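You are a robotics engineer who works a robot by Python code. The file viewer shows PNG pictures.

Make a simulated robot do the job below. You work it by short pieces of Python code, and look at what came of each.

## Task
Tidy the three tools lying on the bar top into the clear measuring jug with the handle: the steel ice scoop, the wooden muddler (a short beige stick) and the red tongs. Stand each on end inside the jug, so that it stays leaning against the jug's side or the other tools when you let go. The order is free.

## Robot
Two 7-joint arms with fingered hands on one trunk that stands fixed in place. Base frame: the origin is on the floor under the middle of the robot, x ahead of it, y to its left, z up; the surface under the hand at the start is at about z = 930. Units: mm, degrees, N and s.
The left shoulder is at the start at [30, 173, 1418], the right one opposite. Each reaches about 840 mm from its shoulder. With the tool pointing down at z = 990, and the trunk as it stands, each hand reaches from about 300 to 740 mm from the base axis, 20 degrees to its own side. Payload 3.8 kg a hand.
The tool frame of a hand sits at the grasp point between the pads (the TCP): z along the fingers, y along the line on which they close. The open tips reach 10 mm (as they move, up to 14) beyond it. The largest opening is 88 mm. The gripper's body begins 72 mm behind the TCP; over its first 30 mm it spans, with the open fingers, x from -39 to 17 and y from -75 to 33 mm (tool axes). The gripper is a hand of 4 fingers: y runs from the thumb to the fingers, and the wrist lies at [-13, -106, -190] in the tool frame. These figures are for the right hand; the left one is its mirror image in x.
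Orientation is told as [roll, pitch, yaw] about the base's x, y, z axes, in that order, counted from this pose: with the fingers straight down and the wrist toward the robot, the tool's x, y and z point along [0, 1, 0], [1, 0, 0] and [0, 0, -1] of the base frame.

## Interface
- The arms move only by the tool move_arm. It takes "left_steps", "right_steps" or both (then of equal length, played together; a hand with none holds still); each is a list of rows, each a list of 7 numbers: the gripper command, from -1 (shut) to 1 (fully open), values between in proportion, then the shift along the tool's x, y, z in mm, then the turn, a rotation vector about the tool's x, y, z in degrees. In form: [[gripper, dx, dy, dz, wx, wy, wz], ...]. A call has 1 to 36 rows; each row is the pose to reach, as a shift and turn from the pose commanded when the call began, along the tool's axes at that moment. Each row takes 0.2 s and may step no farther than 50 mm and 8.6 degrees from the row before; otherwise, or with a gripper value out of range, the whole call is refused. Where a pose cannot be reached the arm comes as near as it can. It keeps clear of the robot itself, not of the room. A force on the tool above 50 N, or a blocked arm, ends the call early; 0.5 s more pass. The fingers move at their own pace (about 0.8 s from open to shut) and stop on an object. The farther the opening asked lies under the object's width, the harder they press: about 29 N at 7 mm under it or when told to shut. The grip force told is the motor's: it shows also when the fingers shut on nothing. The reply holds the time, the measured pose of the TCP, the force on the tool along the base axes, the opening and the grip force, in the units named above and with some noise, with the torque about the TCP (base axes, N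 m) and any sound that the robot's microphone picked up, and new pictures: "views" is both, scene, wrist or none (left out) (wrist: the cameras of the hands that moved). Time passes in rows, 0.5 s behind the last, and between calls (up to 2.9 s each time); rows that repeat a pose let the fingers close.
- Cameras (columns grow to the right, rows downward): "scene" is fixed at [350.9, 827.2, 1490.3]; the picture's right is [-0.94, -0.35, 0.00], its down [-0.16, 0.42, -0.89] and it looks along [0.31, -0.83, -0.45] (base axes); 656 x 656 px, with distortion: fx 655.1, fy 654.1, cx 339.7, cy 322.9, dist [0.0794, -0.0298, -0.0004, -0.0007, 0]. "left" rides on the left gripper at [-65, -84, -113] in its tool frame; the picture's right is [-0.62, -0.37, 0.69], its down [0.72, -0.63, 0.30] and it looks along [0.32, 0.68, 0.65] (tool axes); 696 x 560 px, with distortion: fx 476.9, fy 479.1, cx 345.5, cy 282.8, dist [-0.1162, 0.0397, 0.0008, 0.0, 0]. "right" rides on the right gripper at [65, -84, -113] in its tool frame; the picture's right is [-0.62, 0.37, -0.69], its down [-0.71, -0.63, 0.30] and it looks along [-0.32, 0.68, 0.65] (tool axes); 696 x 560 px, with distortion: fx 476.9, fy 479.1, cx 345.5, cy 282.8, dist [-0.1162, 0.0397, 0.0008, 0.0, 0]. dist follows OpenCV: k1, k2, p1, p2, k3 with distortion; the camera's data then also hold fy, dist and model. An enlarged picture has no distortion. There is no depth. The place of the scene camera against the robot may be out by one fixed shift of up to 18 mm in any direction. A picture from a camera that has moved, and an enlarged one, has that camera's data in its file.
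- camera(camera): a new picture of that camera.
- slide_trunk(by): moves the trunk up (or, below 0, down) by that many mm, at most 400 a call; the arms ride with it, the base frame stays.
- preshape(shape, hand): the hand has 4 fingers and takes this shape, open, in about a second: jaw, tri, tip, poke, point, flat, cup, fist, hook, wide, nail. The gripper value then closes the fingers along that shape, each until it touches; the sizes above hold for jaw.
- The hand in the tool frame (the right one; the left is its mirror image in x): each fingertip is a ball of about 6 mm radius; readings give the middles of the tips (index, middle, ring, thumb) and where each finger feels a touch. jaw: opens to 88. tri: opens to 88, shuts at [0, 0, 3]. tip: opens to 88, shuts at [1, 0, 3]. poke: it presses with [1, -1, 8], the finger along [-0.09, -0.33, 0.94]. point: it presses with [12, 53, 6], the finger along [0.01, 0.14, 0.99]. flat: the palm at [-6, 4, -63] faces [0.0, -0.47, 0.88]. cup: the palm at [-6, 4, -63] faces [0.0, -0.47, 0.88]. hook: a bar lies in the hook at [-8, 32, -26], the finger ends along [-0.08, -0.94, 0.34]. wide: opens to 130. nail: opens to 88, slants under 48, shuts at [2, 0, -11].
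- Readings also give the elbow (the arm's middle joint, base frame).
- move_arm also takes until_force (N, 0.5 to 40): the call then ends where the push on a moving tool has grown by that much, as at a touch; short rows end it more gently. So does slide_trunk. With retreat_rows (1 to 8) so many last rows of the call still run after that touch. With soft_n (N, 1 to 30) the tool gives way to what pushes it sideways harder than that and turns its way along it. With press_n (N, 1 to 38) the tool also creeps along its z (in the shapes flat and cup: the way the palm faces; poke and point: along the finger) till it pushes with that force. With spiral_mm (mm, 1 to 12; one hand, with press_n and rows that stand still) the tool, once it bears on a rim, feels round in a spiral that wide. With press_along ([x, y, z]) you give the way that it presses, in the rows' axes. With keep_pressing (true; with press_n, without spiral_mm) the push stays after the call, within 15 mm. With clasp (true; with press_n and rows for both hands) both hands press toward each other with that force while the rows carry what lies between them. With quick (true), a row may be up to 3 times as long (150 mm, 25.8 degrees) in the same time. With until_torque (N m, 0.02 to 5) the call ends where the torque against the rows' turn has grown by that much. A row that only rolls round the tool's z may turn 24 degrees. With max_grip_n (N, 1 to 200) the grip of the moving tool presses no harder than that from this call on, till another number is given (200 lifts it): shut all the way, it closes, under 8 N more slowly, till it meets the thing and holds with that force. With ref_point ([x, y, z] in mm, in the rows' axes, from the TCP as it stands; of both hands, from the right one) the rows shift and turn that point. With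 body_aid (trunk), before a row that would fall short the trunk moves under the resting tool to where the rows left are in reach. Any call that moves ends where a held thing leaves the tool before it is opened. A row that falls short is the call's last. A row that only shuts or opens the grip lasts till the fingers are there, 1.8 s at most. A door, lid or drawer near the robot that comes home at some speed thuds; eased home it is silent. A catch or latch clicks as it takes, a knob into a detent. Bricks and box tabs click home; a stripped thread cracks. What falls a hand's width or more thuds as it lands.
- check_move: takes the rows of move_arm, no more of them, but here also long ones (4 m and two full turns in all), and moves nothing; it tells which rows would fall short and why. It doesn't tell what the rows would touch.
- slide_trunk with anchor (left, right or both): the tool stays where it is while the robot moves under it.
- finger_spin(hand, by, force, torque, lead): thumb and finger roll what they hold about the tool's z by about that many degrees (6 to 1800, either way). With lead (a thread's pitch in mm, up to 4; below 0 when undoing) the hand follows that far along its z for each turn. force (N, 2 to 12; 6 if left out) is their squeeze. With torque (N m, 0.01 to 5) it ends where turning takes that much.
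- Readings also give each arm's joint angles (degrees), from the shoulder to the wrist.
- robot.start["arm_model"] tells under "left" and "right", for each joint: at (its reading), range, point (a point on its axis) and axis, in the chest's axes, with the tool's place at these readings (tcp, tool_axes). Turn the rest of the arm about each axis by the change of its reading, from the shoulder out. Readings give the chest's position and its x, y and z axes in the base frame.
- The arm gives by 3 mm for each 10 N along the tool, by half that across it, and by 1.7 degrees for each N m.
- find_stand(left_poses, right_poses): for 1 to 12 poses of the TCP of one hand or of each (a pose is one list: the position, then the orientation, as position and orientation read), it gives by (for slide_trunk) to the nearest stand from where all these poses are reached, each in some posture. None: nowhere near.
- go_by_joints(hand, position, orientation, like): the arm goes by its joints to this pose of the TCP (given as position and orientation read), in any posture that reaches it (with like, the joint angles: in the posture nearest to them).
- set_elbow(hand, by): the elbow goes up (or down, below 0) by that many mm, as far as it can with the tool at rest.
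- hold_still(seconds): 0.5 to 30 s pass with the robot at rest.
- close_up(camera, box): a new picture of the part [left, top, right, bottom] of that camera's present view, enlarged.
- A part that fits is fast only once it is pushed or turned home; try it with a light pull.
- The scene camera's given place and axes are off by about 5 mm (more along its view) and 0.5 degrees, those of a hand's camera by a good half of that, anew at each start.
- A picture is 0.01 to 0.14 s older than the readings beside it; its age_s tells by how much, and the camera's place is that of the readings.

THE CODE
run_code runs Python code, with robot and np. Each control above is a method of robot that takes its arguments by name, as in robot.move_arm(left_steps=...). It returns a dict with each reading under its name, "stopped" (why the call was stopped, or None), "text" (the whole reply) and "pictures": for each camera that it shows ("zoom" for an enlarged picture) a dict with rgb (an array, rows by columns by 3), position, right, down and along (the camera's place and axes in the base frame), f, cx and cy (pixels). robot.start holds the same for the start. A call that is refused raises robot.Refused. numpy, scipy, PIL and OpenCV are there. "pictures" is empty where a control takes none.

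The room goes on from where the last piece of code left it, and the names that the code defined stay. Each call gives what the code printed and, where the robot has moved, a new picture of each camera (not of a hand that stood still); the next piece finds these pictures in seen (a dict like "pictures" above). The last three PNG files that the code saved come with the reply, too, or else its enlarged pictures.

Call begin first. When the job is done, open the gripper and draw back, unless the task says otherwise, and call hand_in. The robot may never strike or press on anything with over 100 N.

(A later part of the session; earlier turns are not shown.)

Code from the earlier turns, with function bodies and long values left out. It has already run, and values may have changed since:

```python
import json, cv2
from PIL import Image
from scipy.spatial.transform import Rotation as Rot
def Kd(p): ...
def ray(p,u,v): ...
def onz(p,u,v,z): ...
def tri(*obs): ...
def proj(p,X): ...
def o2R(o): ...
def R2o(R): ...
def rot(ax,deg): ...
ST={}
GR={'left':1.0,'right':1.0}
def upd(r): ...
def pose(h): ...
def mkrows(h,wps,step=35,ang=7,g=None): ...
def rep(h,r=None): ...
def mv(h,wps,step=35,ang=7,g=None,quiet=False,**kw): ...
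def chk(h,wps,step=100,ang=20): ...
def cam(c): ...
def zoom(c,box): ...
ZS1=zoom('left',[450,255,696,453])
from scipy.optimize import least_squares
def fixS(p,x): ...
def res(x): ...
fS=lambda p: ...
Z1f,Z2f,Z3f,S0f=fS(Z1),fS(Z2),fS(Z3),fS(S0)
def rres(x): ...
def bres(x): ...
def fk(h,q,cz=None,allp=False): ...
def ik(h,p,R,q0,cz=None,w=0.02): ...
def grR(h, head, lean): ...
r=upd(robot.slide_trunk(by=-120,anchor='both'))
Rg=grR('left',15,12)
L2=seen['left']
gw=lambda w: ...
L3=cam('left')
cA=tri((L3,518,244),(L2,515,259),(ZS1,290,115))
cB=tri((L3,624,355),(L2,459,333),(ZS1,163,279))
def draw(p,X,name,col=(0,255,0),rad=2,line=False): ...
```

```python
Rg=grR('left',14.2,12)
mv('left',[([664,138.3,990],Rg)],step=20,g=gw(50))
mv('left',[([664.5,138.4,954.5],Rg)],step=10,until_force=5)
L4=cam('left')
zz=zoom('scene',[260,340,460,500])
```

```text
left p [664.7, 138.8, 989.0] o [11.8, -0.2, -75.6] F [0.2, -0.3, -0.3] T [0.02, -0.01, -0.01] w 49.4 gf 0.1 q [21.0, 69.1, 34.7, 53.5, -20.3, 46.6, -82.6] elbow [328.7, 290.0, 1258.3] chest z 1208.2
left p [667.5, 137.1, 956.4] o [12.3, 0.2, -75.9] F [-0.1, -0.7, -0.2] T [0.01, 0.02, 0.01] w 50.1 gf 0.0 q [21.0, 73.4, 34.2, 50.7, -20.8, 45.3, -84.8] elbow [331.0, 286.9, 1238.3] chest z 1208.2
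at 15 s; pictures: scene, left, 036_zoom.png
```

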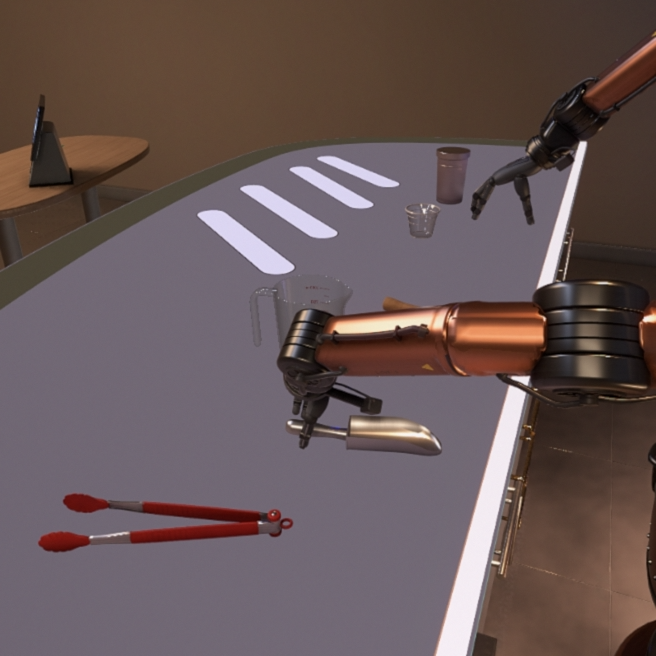

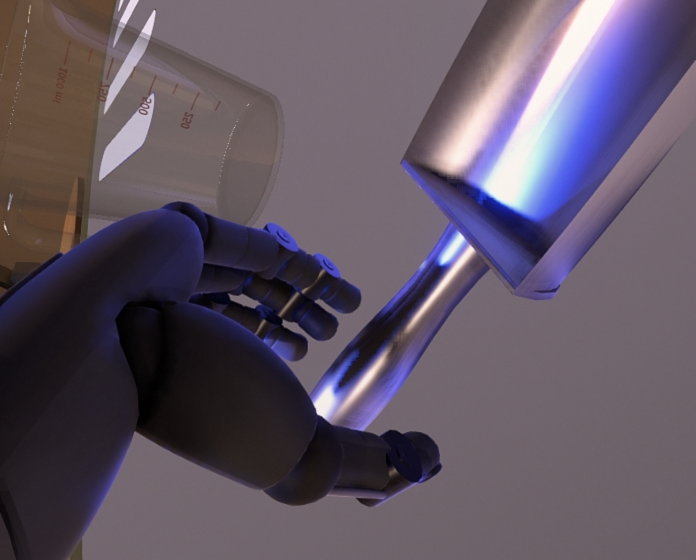

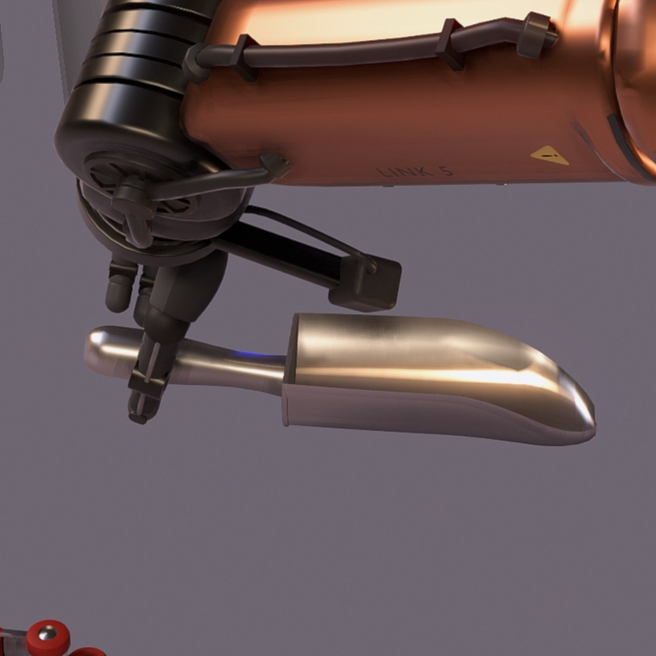

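```python
def avgpose(h,n=3):
    P=[];Rs=[]
    for i in range(n):
        upd(robot.camera(camera=h));p,R=pose(h);P.append(p);Rs.append(R)
    p=np.mean(P,0);R=Rot.from_matrix(Rs).mean().as_matrix()
    ST[h+'_position']=[round(float(x),1) for x in p];ST[h+'_orientation']=[round(float(x),2) for x in R2o(R)]
    return P
print(avgpose('left'))
print(tri((L4,401,162),(L3,518,244),(L2,515,259)),tri((L4,515,293),(L3,624,355),(L2,459,333)))
mv('left',[([665,138.4,954.5],Rg)],step=10)
def grip(h,w,n=1,**kw):
    GR[h]=gw(w) if w is not None else -1.0
    r=upd(robot.move_arm(**{h+'_steps':[[GR[h],0,0,0,0,0,0]]*n},**kw));rep(h,r);print(ST[h+'_fingertips'],[ (k,v) for k,v in r.items() if 'touch' in k or 'sound' in k]);return r
r=grip('left',26)
r=grip('left',None,n=3)
print(r['text'])
```

```text
[array([667.5, 137.1, 956.4]), array([667.5, 137.1, 956.4]), array([667.5, 137.1, 956.4])]
(array([621.6,  88.5, 958.2]), [1.1, 0.6, 1.1]) (array([602.3, 155.4, 970.9]), [0.9, 0.5, 1.1])
left p [665.3, 139.0, 954.7] o [12.3, 0.2, -75.9] F [0.2, 0.3, -0.9] T [0.0, 0.0, 0.06] w 50.1 gf 0.1 q [21.5, 73.0, 34.2, 51.9, -20.8, 44.6, -84.8] elbow [331.3, 289.9, 1238.0] chest z 1208.2
left p [665.3, 138.8, 954.6] o [12.2, 0.2, -75.9] F [0.2, 0.2, 0.6] T [0.01, 0.0, 0.0] w 25.7 gf 0.0 q [21.5, 73.0, 34.2, 51.9, -20.8, 44.6, -84.8] elbow [331.3, 289.9, 1238.0] chest z 1208.2
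[[-5.2, 20.0, 2.1], [8.9, 19.2, 4.4], [23.9, 19.0, 0.0], [-0.2, -19.6, 2.6]] []
left p [664.8, 138.5, 954.6] o [12.3, 0.2, -75.9] F [-0.4, -0.6, -0.3] T [-0.01, -0.02, -0.01] w 11.7 gf 29.3 q [21.5, 72.9, 34.2, 52.2, -20.8, 44.4, -84.7] elbow [331.3, 289.9, 1238.0] chest z 1208.2
[[-2.2, 12.9, 3.9], [9.2, 10.5, 3.5], [23.0, 9.6, -0.8], [-4.3, -10.4, 1.9]] [('left_touch', [[-2.8, 10.9, -0.2], [8.3, 8.0, 0.7], [21.9, 4.5, -2.1], [-2.8, -7.9, -1.3]])]
t: 18.5
left_position: [664.8, 138.5, 954.6]
left_orientation: [12.3, 0.2, -75.9]
left_contact_force: [-0.4, -0.6, -0.3]
left_mean force: [-0.09, 0.24, -0.18]
left_ft_torque: [-0.01, -0.02, -0.01]
left_grip_width: 11.7
left_grip_force: 29.3
left_shape: jaw
left_fingertips: [[-2.2, 12.9, 3.9], [9.2, 10.5, 3.5], [23.0, 9.6, -0.8], [-4.3, -10.4, 1.9]]
left_touch: [[-2.8, 10.9, -0.2], [8.3, 8.0, 0.7], [21.9, 4.5, -2.1], [-2.8, -7.9, -1.3]]
left_joint angles: [21.5, 72.9, 34.2, 52.2, -20.8, 44.4, -84.7]
left_elbow: [331.3, 289.9, 1238.0]
right_position: [493.6, -377.3, 1129.1]
right_orientation: [0.0, 0.0, 0.0]
right_contact_force: [0.3, 0.0, 0.4]
right_mean force: [0.28, -0.07, 0.13]
right_ft_torque: [-0.01, -0.02, -0.03]
right_grip_width: 87.7
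right_grip_force: 0.0
right_shape: jaw
right_fingertips: [[4.8, 49.3, 2.6], [-8.4, 49.6, 3.1], [-23.2, 50.6, -0.6], [-0.4, -50.1, 1.3]]
right_joint angles: [-19.5, 23.8, -56.1, 105.5, -126.5, -26.4, 104.6]
right_elbow: [179.5, -247.3, 1485.3]
left joints allow a turn about the tool's z of: [20.0, -100.0]
trunk travel left (down, up): [-215.0, 375.0]
chest position: [0.5, -0.4, 1208.2]
chest axes: [[1.0, 0.0, -0.0004], [0.0, 1.0, 0.0], [0.0004, 0.0, 1.0]]
at 19 s; pictures: scene, left
```

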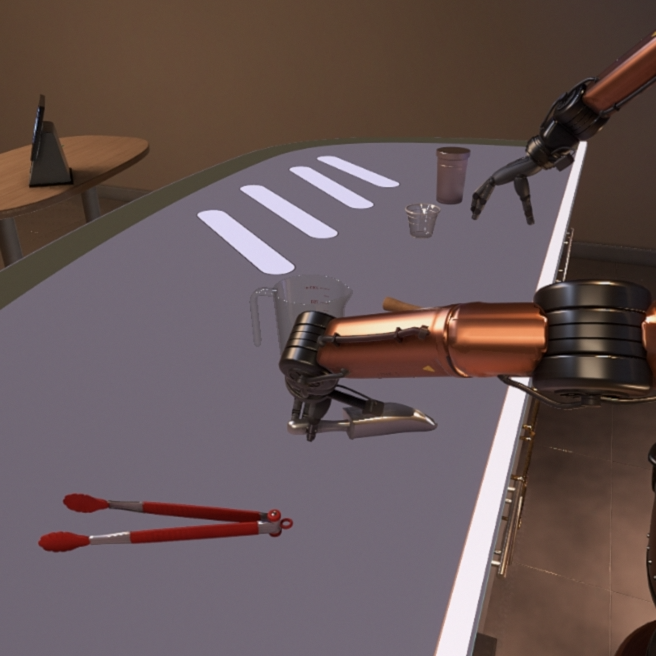

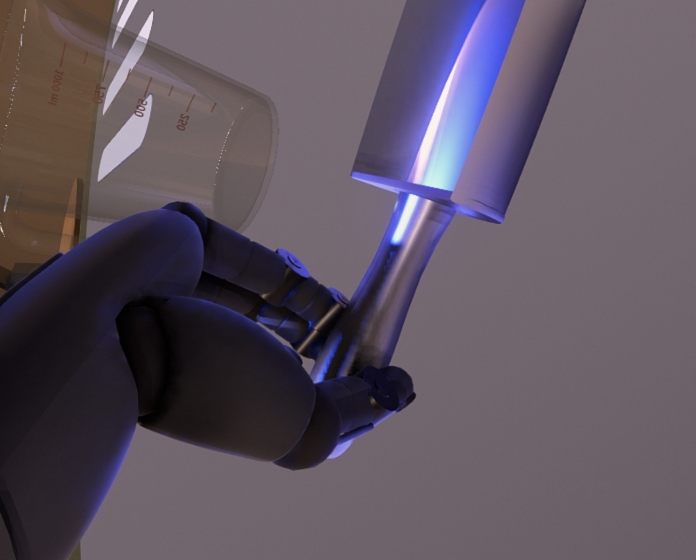

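```python
L5=cam('left')
ZA=zoom('scene',[270,350,450,490])
ZB=zoom('left',[270,150,560,470])
r=upd(robot.hold_still(seconds=1));print(r['text'][:700])
```

```text
t: 19.5
left_position: [664.8, 138.5, 954.6]
left_orientation: [12.2, 0.2, -75.9]
left_contact_force: [-0.5, -0.3, -0.4]
left_mean force: [-0.11, 0.07, -0.11]
left_ft_torque: [0.0, -0.01, -0.01]
left_grip_width: 3.5
left_grip_force: 29.1
left_shape: jaw
left_fingertips: [[-5.3, 7.3, 3.4], [7.9, 0.2, -1.7], [23.3, 3.0, -1.8], [-0.6, 5.4, -2.6]]
left_touch: [[-7.2, 16.4, -26.3], -, -, [0.0, -3.8, -27.5]]
left_joint angles: [21.5, 72.9, 34.1, 52.2, -20.8, 44.4, -84.7]
left_elbow: [331.3, 289.9, 1238.0]
right_position: [493.6, -377.2, 1129.1]
right_orientation: [0.0, 0.0, 0.0]
right_contact_force: [0.5, -0.5, 0.4]
right_mean force: [0.21, -0.21, -0.04]
right_ft_torque: [0.04, -0.01, 0.02]
right_
at 20 s; pictures: scene, left, 046_zoom.png, 047_zoom.png
```

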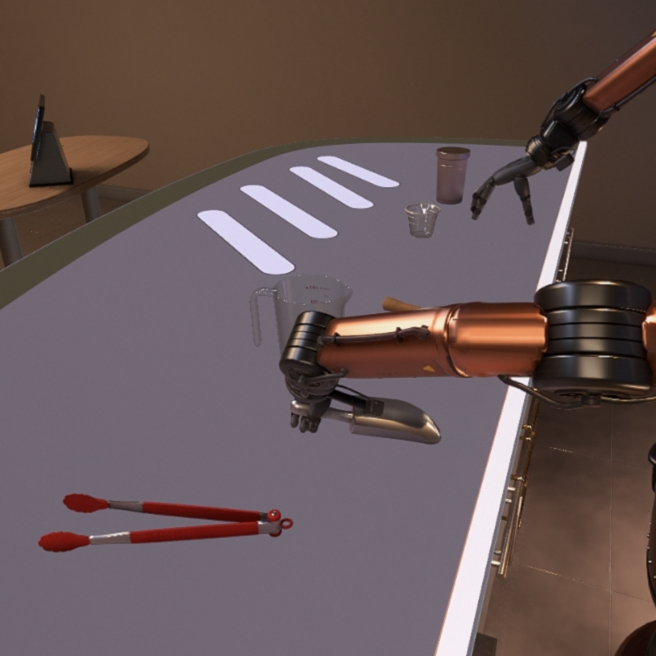

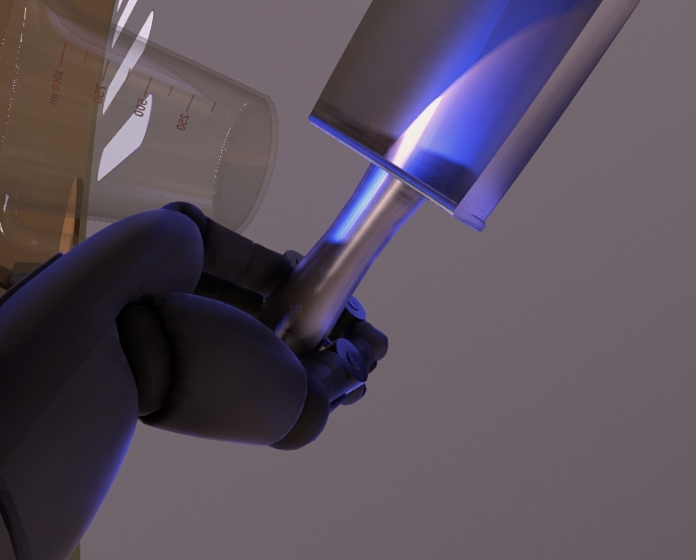

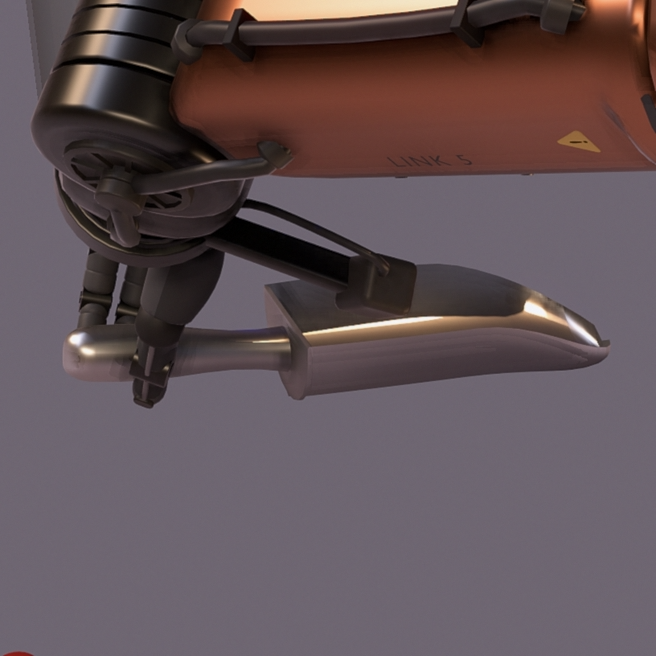

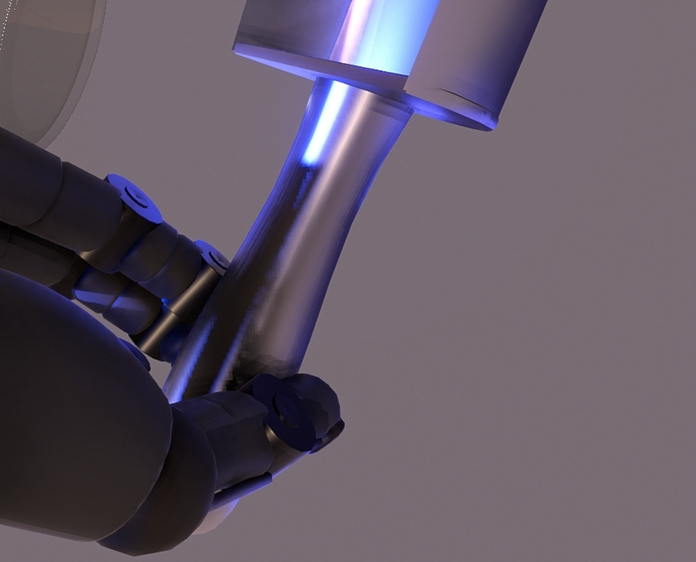

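```python
p,R=pose('left')
mv('left',[(p+[0,0,-9],R)],step=3,until_force=3)
rows=[[gw(w),0,0,0,0,0,0] for w in (4,8,11,14,17,20,23,26,30,36,44,50)]
r=upd(robot.move_arm(left_steps=rows));GR['left']=gw(50);rep('left',r)
print([l for l in r['text'].split('\n') if 'sound' in l or 'touch' in l])
r=upd(robot.hold_still(seconds=2))
L6=cam('left');ZA=zoom('scene',[270,350,450,490])
```

```text
left p [663.8, 138.5, 945.4] o [12.2, 0.2, -75.9] F [-0.3, 0.2, -0.8] T [0.0, 0.01, 0.01] w 0.9 gf 29.1 q [21.7, 73.9, 34.1, 51.7, -20.9, 44.1, -85.3] elbow [332.9, 287.4, 1233.0] chest z 1208.2
  > left_touch: [[-8.3, 17.2, -29.9], -, -, [-0.1, -3.2, -25.6]]
left p [664.1, 138.5, 945.9] o [12.2, 0.2, -75.9] F [-0.6, 1.4, 0.7] T [0.0, 0.0, 0.0] w 48.7 gf 0.0 q [21.7, 73.9, 34.1, 51.5, -20.9, 44.2, -85.3] elbow [330.5, 287.2, 1227.8] chest z 1208.2
[]
at 26 s; pictures: scene, left, 054_zoom.png
```

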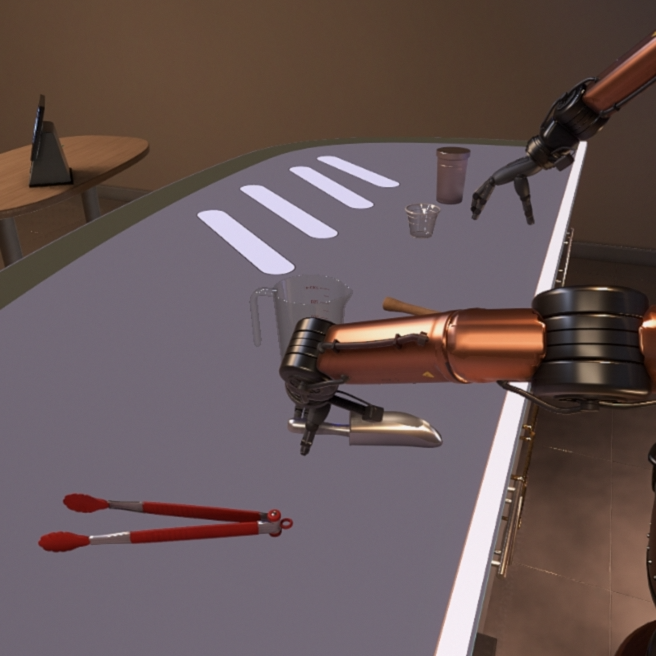

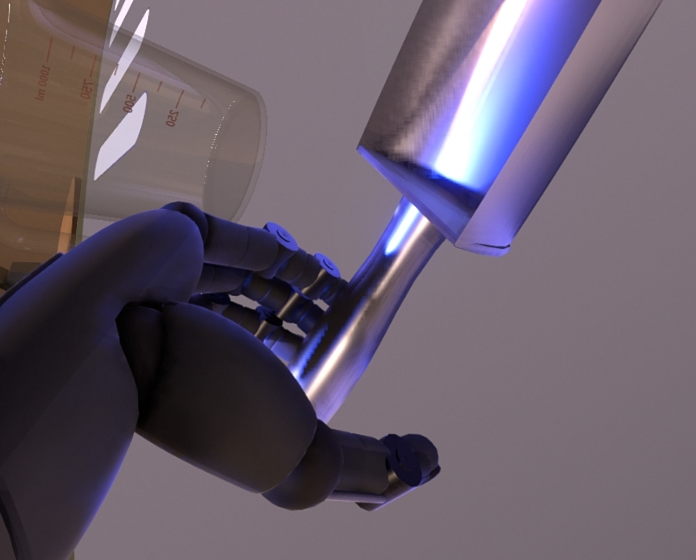

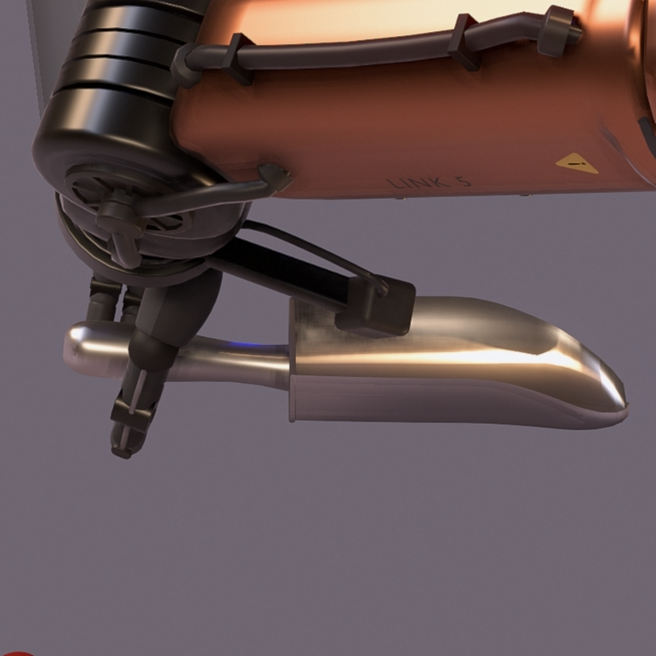

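```python
mv('left',[([664,138,1000],Rg)],step=15,g=gw(60))
mv('left',[([650,185,1005],Rg)],step=20)
upd(robot.hold_still(seconds=0.5))
def zat(c,X,half=110):
    p=cam(c);u,v=proj(p,X)[0];H,W=p['rgb'].shape[:2];hv=half*H/W
    u=np.clip(u,half,W-half);v=np.clip(v,hv,H-hv)
    return zoom(c,[u-half,v-hv,u+half,v+hv])
ZA1=zat('left',[650,130,955],130)
mv('left',[([665,75,1030],Rg)],step=25)
upd(robot.hold_still(seconds=0.5))
ZA2=zat('left',[650,130,955],170)
ZA3=fS(zoom('scene',[270,370,450,480]))
```

```text
left p [663.9, 138.5, 999.9] o [11.7, -0.4, -75.8] F [-0.8, 0.4, -0.2] T [0.0, 0.02, -0.01] w 57.7 gf 0.1 q [20.9, 68.0, 34.8, 53.9, -19.6, 47.4, -82.5] elbow [326.7, 290.8, 1265.3] chest z 1208.2
left p [650.3, 184.4, 1003.3] o [11.6, 0.1, -75.9] F [-0.5, -0.2, -0.3] T [0.01, -0.01, -0.01] w 57.7 gf 0.0 q [26.1, 64.8, 35.7, 57.0, -18.9, 49.0, -85.8] elbow [309.5, 321.0, 1272.1] chest z 1208.2
left p [665.5, 78.2, 1029.8] o [12.2, 0.2, -75.7] F [-1.0, 0.7, -0.6] T [0.02, -0.01, -0.02] w 57.7 gf 0.0 q [13.2, 66.2, 32.1, 54.9, -20.1, 45.4, -74.8] elbow [330.8, 259.1, 1283.9] chest z 1208.2
at 31 s; pictures: scene, left, 060_zoom.png, 064_zoom.png, 065_zoom.png
```

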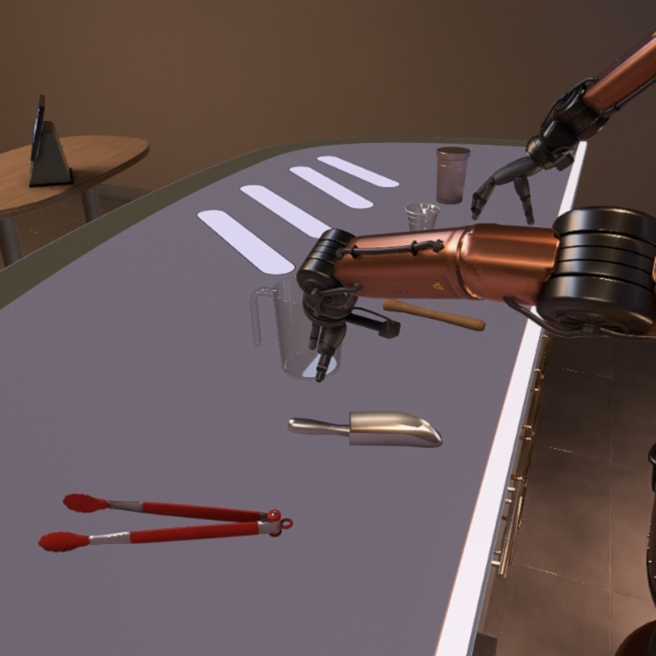

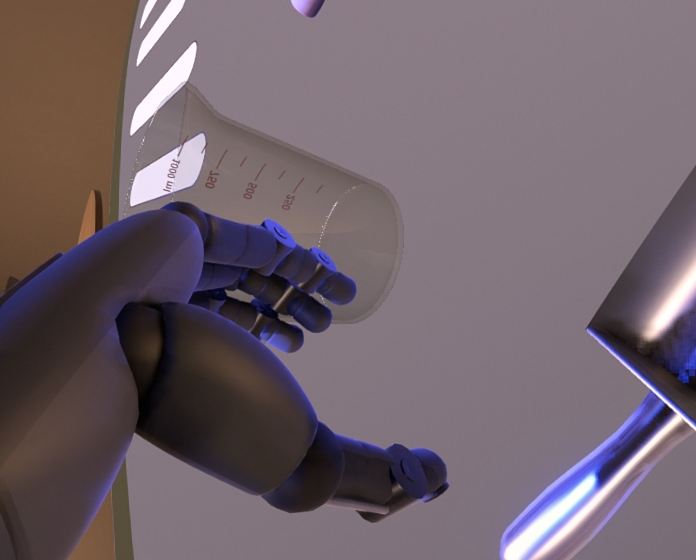

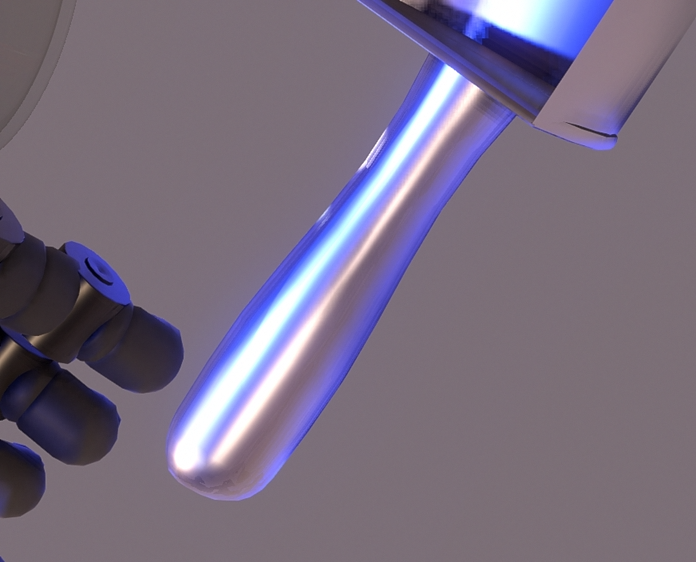

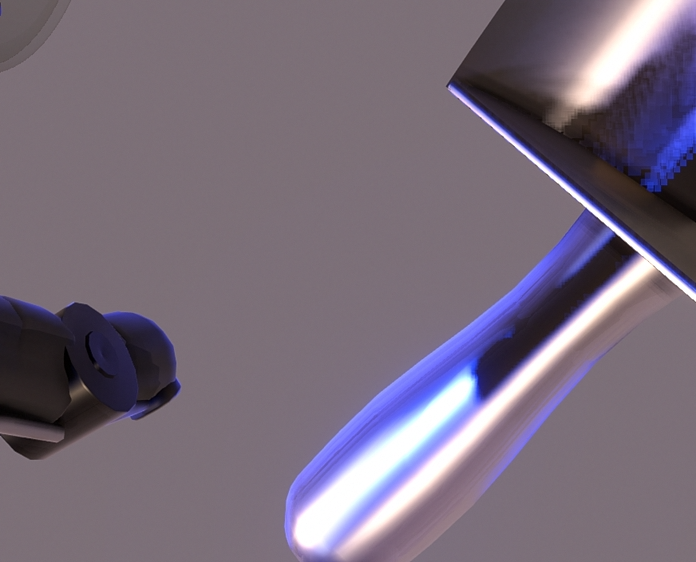

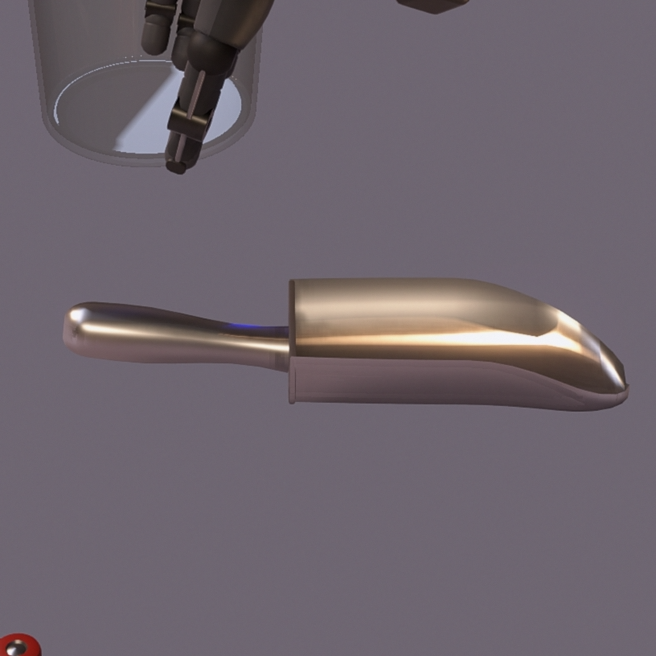

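```python
def fitaxis(views,x0,x1,g0,g1,deg=3,r0=9):
    rays=[(ray(p,u,v),w) for p,l,w in views for u,v in l]
    def f(x,full=False):
        A=np.array([x0,x[0],x[1]]);B=np.array([x1,x[2],x[3]]);L=np.linalg.norm(B-A);a=(B-A)/L;out=[];ss=[]
        for (o,d),w in rays:
            n=np.cross(a,d);n/=np.linalg.norm(n);dist=abs((o-A)@n)
            t=np.linalg.lstsq(np.c_[a,-d],o-A,rcond=None)[0][0]
            out.append(w*(dist-np.polyval(x[4:],t/L)));ss.append((t,dist))
        return (A,B,np.array(ss)) if full else out
    r=least_squares(f,list(g0)+list(g1)+[0]*deg+[r0]);A,B,ss=f(r.x,True)
    print('A',A,'B',B,'rms',np.sqrt(np.mean(r.fun**2)).round(2),'r',np.polyval(r.x[4:],np.linspace(0,1,9)))
    return A,B
e1=[(428,57),(395,120),(358,172),(300,250),(240,320),(195,385),(516,115),(478,160),(440,215),(392,295),(340,385),(290,455)]
e2=[(586,210),(540,268),(500,302),(440,347),(380,393),(320,452),(682,290),(630,332),(580,382),(530,440),(480,495),(420,555)]
e3=[(285,326),(230,323),(190,317),(140,307),(100,303),(285,371),(230,364),(190,362),(140,362),(100,360)]
A,B=fitaxis([(ZA1,e1,1),(ZA2,e2,1)],618,688,(120,952),(144,958))
A2,B2=fitaxis([(ZA1,e1,1),(ZA2,e2,1),(ZA3,e3,1)],618,688,(120,952),(144,958))
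print(tri((ZA2,447,86),(ZA3,290,280)),tri((ZA1,535,126),(ZA3,290,357)),onz(ZA3,628,392,937))
# camera check on fingertips
p,R=pose('left');tips=np.array(ST['left_fingertips']);print(proj(ZA2,p+tips@R.T))
pc=cam('left');print(proj(pc,p+tips@R.T))
```

```text
A [618.  116.6 950.8] B [688.  141.  957.9] rms 0.25 r [ 8.1  7.5  7.7  8.4  9.4 10.3 10.9 10.9 10.1]
A [618.  116.5 950.7] B [688.  141.1 958.1] rms 0.25 r [ 8.2  7.5  7.7  8.3  9.2 10.1 10.8 10.9 10.3]
(array([627. ,  79.4, 956.4]), [0.2, 0.2]) (array([603.3, 142.1, 966.7]), [1.1, 1.1]) [488.3  79.4 937. ]
[[ -14.8    9.8]
 [ -59.8   65.4]
 [-111.4  103.3]
 [ 138.2  365.7]]
[[348.2 289.9]
 [324.4 319.5]
 [297.1 339.6]
 [427.6 475.4]]
at 31 s; pictures: none, as the robot has not moved
```

```python
a=(B2-A2)/np.linalg.norm(B2-A2);G=A2+52*a;print(G)
Rg=grR('left',19.4,9)
tg=G-2.8*Rg[:,2]
chk('left',[(tg+[0,0,50],Rg),(tg,Rg)])
mv('left',[(tg+[0,0,60],Rg),(tg+[0,0,15],Rg)],step=20,g=gw(44))
def settle(h,p,R,n=2,tol=0.8,**kw):
    for i in range(n):
        mv(h,[(p,R)],step=10,quiet=True,**kw)
        if ST.get('stopped'): print('stopped',ST['stopped']);break
        if np.linalg.norm(pose(h)[0]-p)<tol: break
    rep(h)
settle('left',tg,Rg,3);print(tg)
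r=grip('left',28)
r=grip('left',12,n=4,max_grip_n=3)
```

```text
[666.8 133.7 955.8]
every row is in reach
left fingertips at the last pose, as now bent (base frame): [[674.0, 96.0, 957.0], [687.0, 102.0, 959.0], [699.0, 105.0, 964.0], [655.0, 167.0, 959.0]]
left p [663.6, 130.4, 975.9] o [8.9, -0.4, -70.5] F [1.1, -0.4, -1.3] T [-0.03, 0.0, 0.01] w 44.1 gf 0.0 q [19.6, 69.9, 31.7, 54.0, -18.5, 43.6, -77.3] elbow [332.3, 284.5, 1253.5] chest z 1208.2
left p [667.9, 135.0, 958.9] o [9.2, 0.1, -70.5] F [0.7, -1.0, -0.9] T [0.0, 0.05, -0.02] w 44.1 gf 0.1 q [19.3, 72.7, 31.4, 50.5, -18.8, 44.5, -78.6] elbow [333.3, 276.8, 1239.4] chest z 1208.2
[666.4 133.5 958.6]
left p [667.8, 134.9, 958.8] o [9.1, 0.1, -70.5] F [0.3, 0.0, 0.4] T [-0.01, 0.01, 0.02] w 28.2 gf 0.1 q [19.3, 72.7, 31.4, 50.5, -18.8, 44.5, -78.6] elbow [333.3, 276.8, 1239.4] chest z 1208.2
[[-4.9, 19.4, 2.4], [9.3, 19.4, 3.4], [23.1, 20.0, 0.5], [0.8, -19.7, 1.7]] []
left p [667.8, 134.9, 959.0] o [9.1, 0.1, -70.5] F [0.0, -0.3, 0.5] T [0.0, 0.03, -0.01] w 18.9 gf 3.2 q [19.3, 72.7, 31.4, 50.5, -18.8, 44.5, -78.6] elbow [333.3, 276.8, 1239.4] chest z 1208.2
[[-5.7, 15.5, 2.6], [9.2, 15.1, 3.2], [23.9, 11.7, 1.4], [0.1, -17.5, 2.9]] [('left_touch', [[-5.4, 9.8, 2.7], [8.1, 9.6, 2.9], [21.4, 8.5, 0.9], [0.0, -12.0, 3.9]])]
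at 38 s; pictures: scene, left
```

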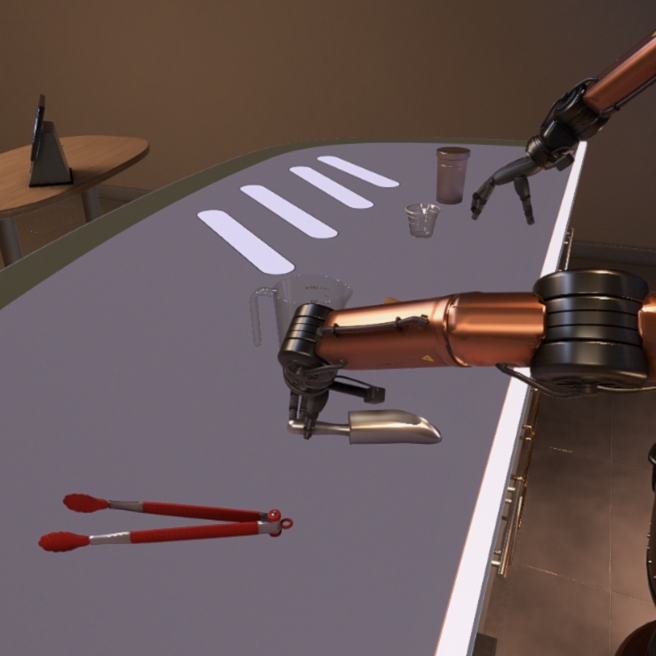

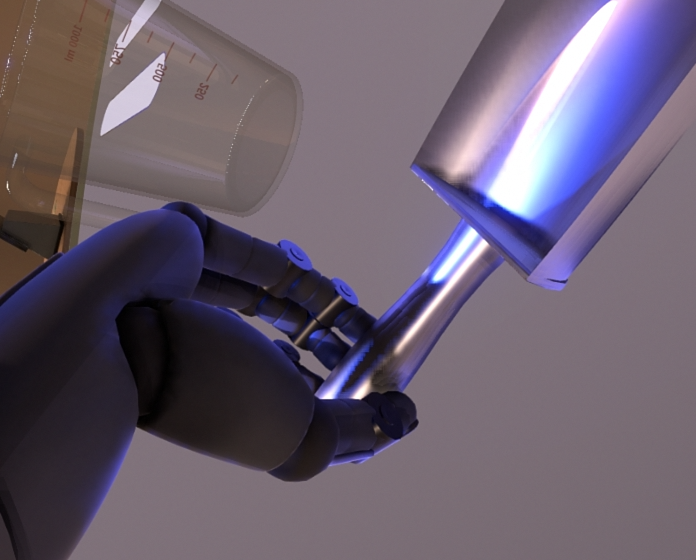

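```python
r=grip('left',12,n=3,max_grip_n=10)
r=grip('left',12,n=3,max_grip_n=18)
def still(h,t=1.0):
    r=upd(robot.hold_still(seconds=t));print('meanF',r[h+'_mean force'],'T',r[h+'_ft_torque'],'w',r[h+'_grip_width'],'gf',r[h+'_grip_force'],'tips',r[h+'_fingertips'],'touch',r.get(h+'_touch'));return r
still('left',2)
L7=cam('left')
```

```text
left p [667.7, 135.0, 958.9] o [9.2, 0.2, -70.6] F [-0.8, 0.5, 0.8] T [0.03, -0.02, -0.04] w 18.3 gf 10.0 q [19.3, 72.7, 31.4, 50.5, -18.8, 44.5, -78.6] elbow [333.3, 276.8, 1239.4] chest z 1208.2
[[-4.8, 13.8, 2.7], [8.8, 14.1, 3.4], [23.5, 12.1, -0.2], [-1.2, -16.4, 2.6]] [('left_touch', [[-4.5, 11.0, 1.5], [9.4, 9.7, 2.0], [22.0, 7.4, 1.6], [0.5, -12.5, 3.3]])]
left p [667.8, 135.0, 958.9] o [9.2, 0.2, -70.5] F [0.7, -0.3, 1.2] T [0.03, 0.02, -0.02] w 16.1 gf 17.6 q [19.3, 72.7, 31.4, 50.5, -18.8, 44.5, -78.6] elbow [333.3, 276.8, 1239.4] chest z 1208.2
[[-6.2, 13.9, 2.9], [8.8, 14.1, 3.4], [23.5, 11.2, -0.2], [-1.5, -14.1, 2.4]] [('left_touch', [[-4.8, 10.0, 2.3], [9.9, 9.9, 1.3], [21.8, 8.4, 2.4], [0.0, -11.9, 3.2]])]
meanF [-0.15, 0.25, 0.25] T [-0.02, -0.04, -0.01] w 15.9 gf 15.9 tips [[-4.9, 13.8, 3.3], [8.8, 14.1, 3.4], [23.5, 11.2, -0.2], [0.4, -14.8, 3.8]] touch [[-5.0, 10.6, 2.2], [8.5, 10.7, 2.1], [21.8, 8.0, 1.4], [0.2, -11.9, 3.0]]
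at 41 s; pictures: scene, left
```

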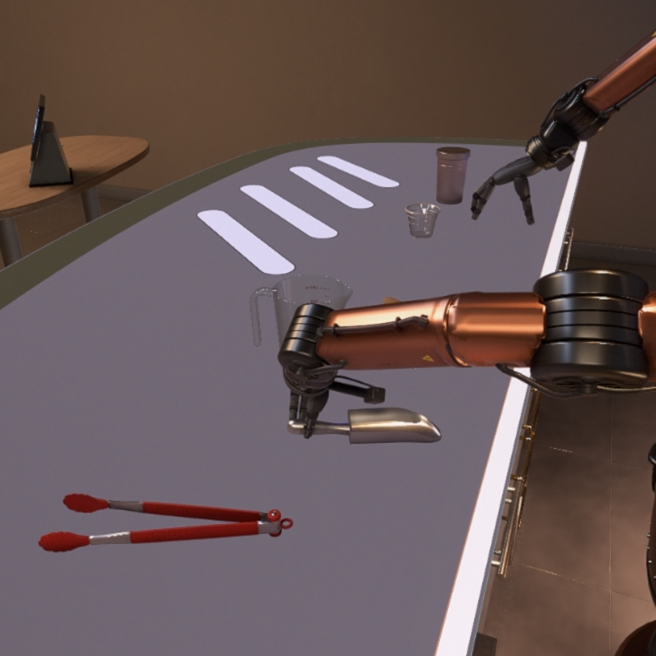

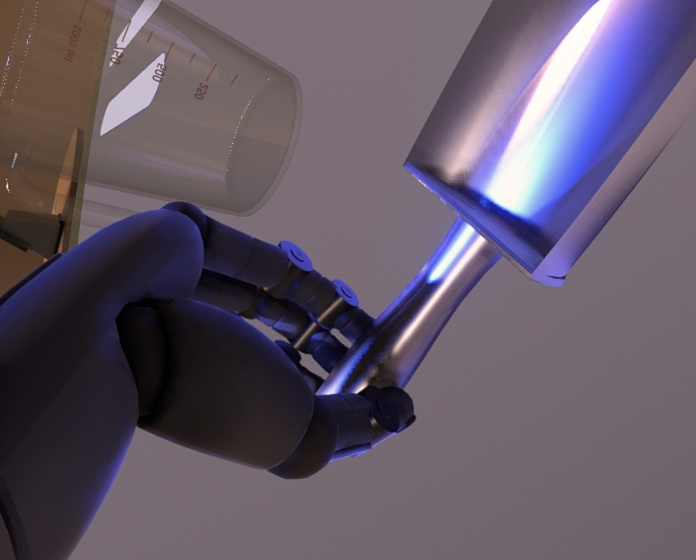

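```python
p,R=pose('left')
mv('left',[(p+[-3,0,25],R)],step=6)
L8=cam('left')
still('left',2)
L9=cam('left')
ZA=zoom('scene',[270,350,450,490])
```

```text
left p [664.6, 133.4, 983.8] o [9.2, 0.2, -70.5] F [0.2, -0.1, -0.6] T [0.06, -0.07, -0.03] w 15.9 gf 15.6 q [19.1, 69.2, 31.3, 53.4, -18.5, 44.7, -76.9] elbow [330.3, 282.5, 1259.9] chest z 1208.2
  > left_touch: [[-5.2, 11.4, 3.2], [8.9, 9.8, 2.4], [21.8, 8.8, 2.0], [-0.6, -11.6, 3.0]]
meanF [-0.05, 0.09, -0.93] T [0.02, -0.05, 0.01] w 16.0 gf 16.4 tips [[-4.9, 13.8, 3.3], [9.5, 13.3, 2.8], [23.9, 12.2, 0.8], [0.1, -14.9, 2.5]] touch [[-4.7, 11.4, 3.0], [9.0, 9.8, 2.0], [22.0, 8.9, -0.1], [0.2, -11.9, 2.4]]
at 44 s; pictures: scene, left, 085_zoom.png
```

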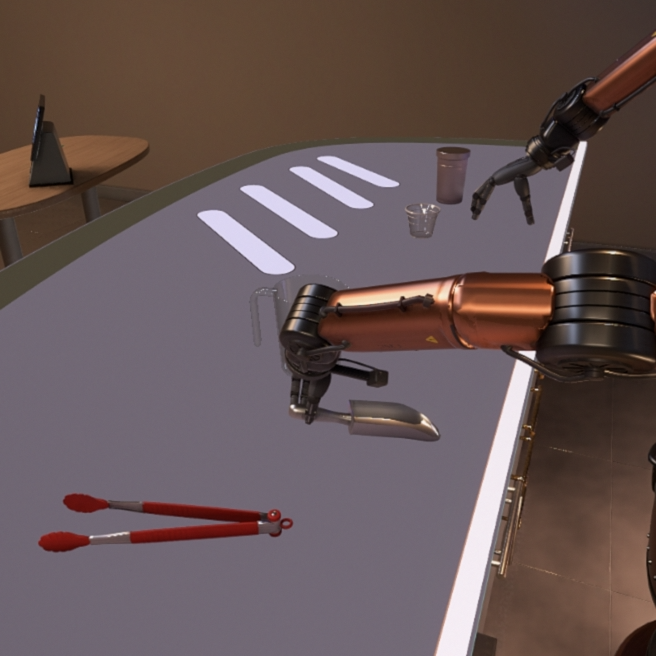

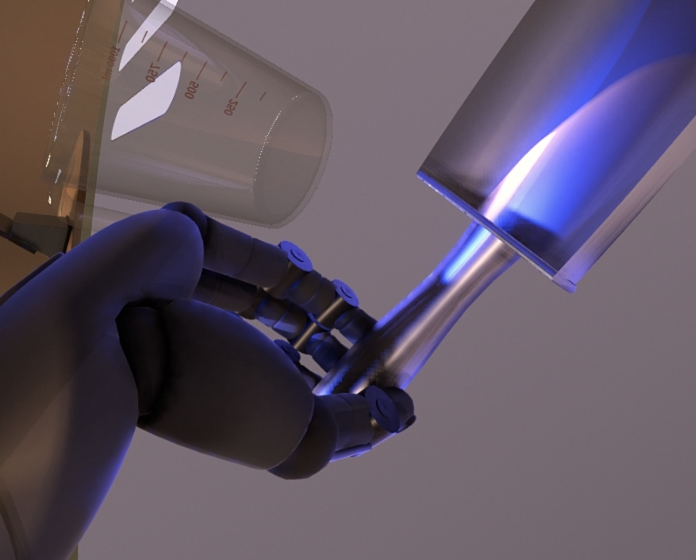

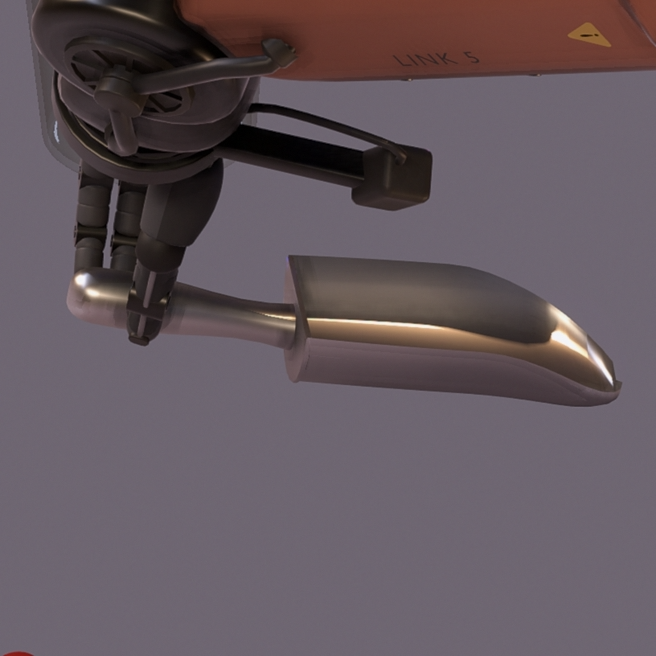

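```python
ZAf=fS(ZA)
T=onz(ZAf,620,388,938);p,R=pose('left');tipT=R.T@(T-p);print(T,tipT,np.linalg.norm(tipT))
print(tri((ZAf,289,256),(L9,417,172)))
wps=[]
for k,ln in enumerate(np.linspace(9,49,9)[1:]):
    Rk=grR('left',19.4,ln);off=Rk@tipT
    f=(ln-9)/66
    xy=p[:2]+f*(np.array([630,115])-p[:2])
    wps.append((np.r_[xy,938.5-off[2]],Rk))
print([w[0] for w in wps])
chk('left',wps)
```

```text
[494.2  67.6 938. ] [-187.6    5.1   16. ] 188.31333775562675
(array([629.8,  72.3, 971.3]), [0.2, 0.2])
[array([662.1, 132. , 999.4]), array([ 659.4,  130.6, 1014.7]), array([ 656.8,  129.2, 1029.4]), array([ 654.2,  127.8, 1043.4]), array([ 651.6,  126.4, 1056.7]), array([ 648.9,  125. , 1069. ]), array([ 646.3,  123.6, 1080.3]), array([ 643.7,  122.2, 1090.6])]
every row is in reach
left fingertips at the last pose, as now bent (base frame): [[648.0, 110.0, 1084.0], [656.0, 114.0, 1095.0], [663.0, 117.0, 1107.0], [641.0, 138.0, 1089.0]]
at 44 s; pictures: scene
```

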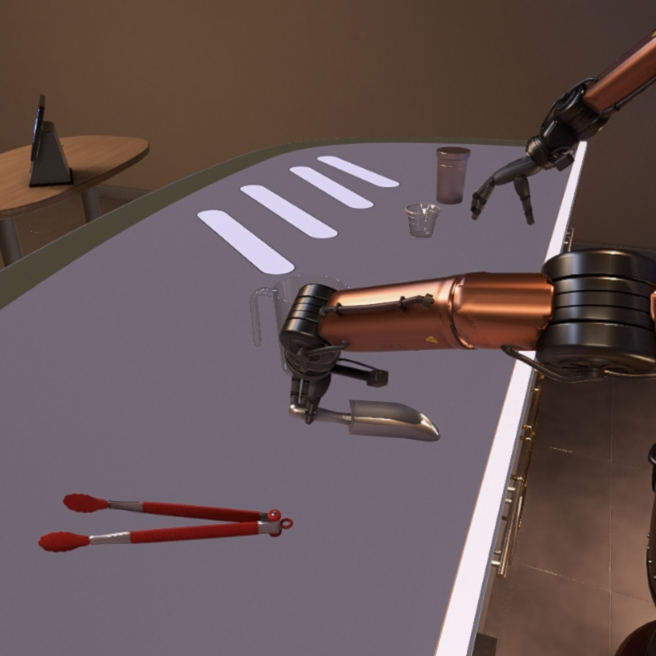

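```python
mv('left',wps[:4],step=10,ang=2.6)
still('left',0.5)
mv('left',wps[4:],step=10,ang=2.6)
still('left',0.5)
```

```text
left p [654.8, 129.5, 1042.4] o [29.0, 0.0, -70.9] F [-0.7, 0.2, -0.5] T [0.02, -0.04, -0.03] w 15.9 gf 16.8 q [20.1, 52.0, 27.9, 82.4, -24.3, 16.3, -74.5] elbow [291.1, 306.0, 1343.7] chest z 1208.2
  > left_touch: [[-4.8, 9.5, 1.8], [8.7, 9.6, 1.4], [22.1, 7.5, -0.1], [1.3, -11.5, 3.1]]
meanF [0.3, 0.23, -1.2] T [0.0, -0.03, 0.02] w 16.0 gf 17.2 tips [[-4.5, 13.2, 2.6], [9.5, 13.3, 2.8], [23.9, 12.2, 0.8], [0.1, -14.9, 2.5]] touch [[-5.9, 9.7, 1.6], [8.8, 9.6, 1.9], [22.2, 7.7, -0.7], [1.9, -12.2, 3.2]]
left p [643.6, 121.8, 1091.2] o [49.2, -0.1, -70.5] F [0.6, 0.2, -0.8] T [0.05, -0.01, 0.0] w 16.7 gf 18.0 q [6.5, 40.0, 9.3, 101.1, -24.8, -12.6, -73.1] elbow [265.4, 270.0, 1412.8] chest z 1208.2
  > left_touch: [[-4.7, 9.8, 2.5], [9.3, 10.0, 2.3], [22.3, 7.9, 0.3], [0.8, -11.6, 3.5]]
meanF [-0.27, 0.19, -1.2] T [0.04, -0.03, 0.02] w 16.7 gf 18.2 tips [[-5.4, 13.9, 3.0], [9.5, 13.3, 2.8], [23.9, 12.2, 0.8], [0.1, -14.9, 2.5]] touch [[-5.1, 10.2, 2.4], [9.0, 9.8, 1.9], [22.3, 8.1, 0.1], [0.3, -11.9, 3.0]]
at 49 s; pictures: scene, left
```

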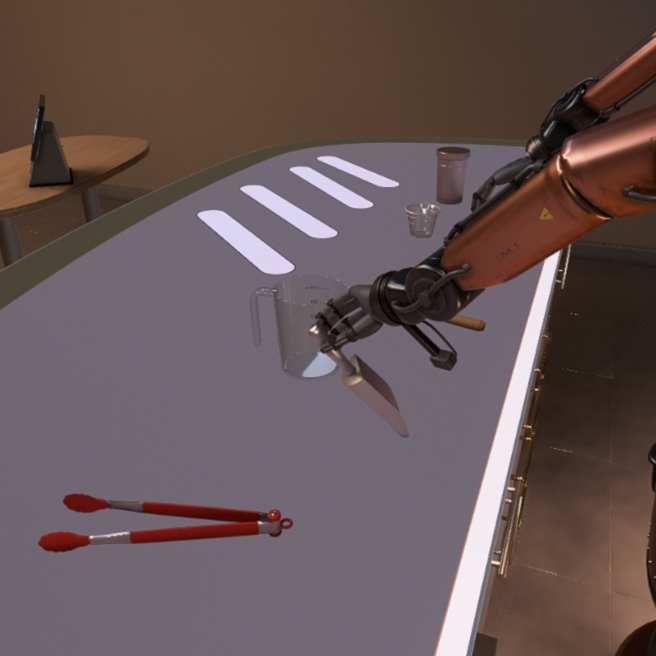

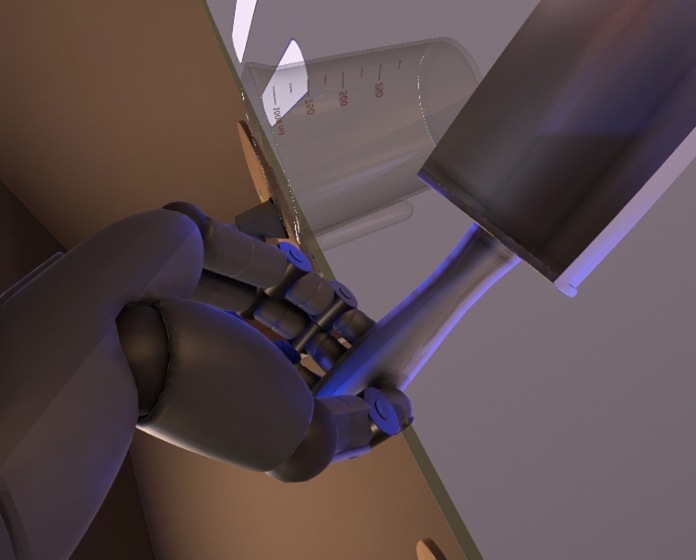

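```python
p,R=pose('left')
wps=[]
for ln in (56,63,70,76):
    Rk=grR('left',19.4,ln);off=Rk@tipT
    wps.append((np.r_[643,118,938.5+(ln-49)*0.1-off[2]],Rk))
wps.append((wps[-1][0]+[0,0,40],None))
chk('left',wps)
mv('left',wps,step=10,ang=2.6)
still('left',1)
L10=cam('left')
ZA=fS(zoom('scene',[260,240,480,460]))
```

```text
every row is in reach
left fingertips at the last pose, as now bent (base frame): [[649.0, 105.0, 1162.0], [652.0, 107.0, 1175.0], [653.0, 109.0, 1190.0], [639.0, 133.0, 1167.0]]
left p [642.4, 117.2, 1168.5] o [75.8, 0.2, -70.7] F [0.5, -0.6, -0.5] T [0.0, 0.01, -0.03] w 16.3 gf 17.9 q [-6.1, 35.4, -3.7, 111.7, -16.3, -41.3, -90.0] elbow [245.0, 238.5, 1442.5] chest z 1208.2
  > left_touch: [[-5.2, 10.1, 1.5], [9.0, 8.4, 2.4], [21.7, 7.6, -0.2], [0.2, -12.1, 2.7]]
meanF [0.21, 0.09, -1.18] T [-0.01, 0.0, 0.0] w 16.3 gf 17.6 tips [[-5.8, 12.8, 3.8], [9.5, 13.3, 2.8], [24.2, 11.0, 1.0], [0.5, -16.3, 2.3]] touch [[-5.3, 10.5, 1.9], [9.4, 9.1, 2.2], [21.6, 7.8, 0.4], [-0.6, -11.8, 3.3]]
at 54 s; pictures: scene, left, 098_zoom.png
```

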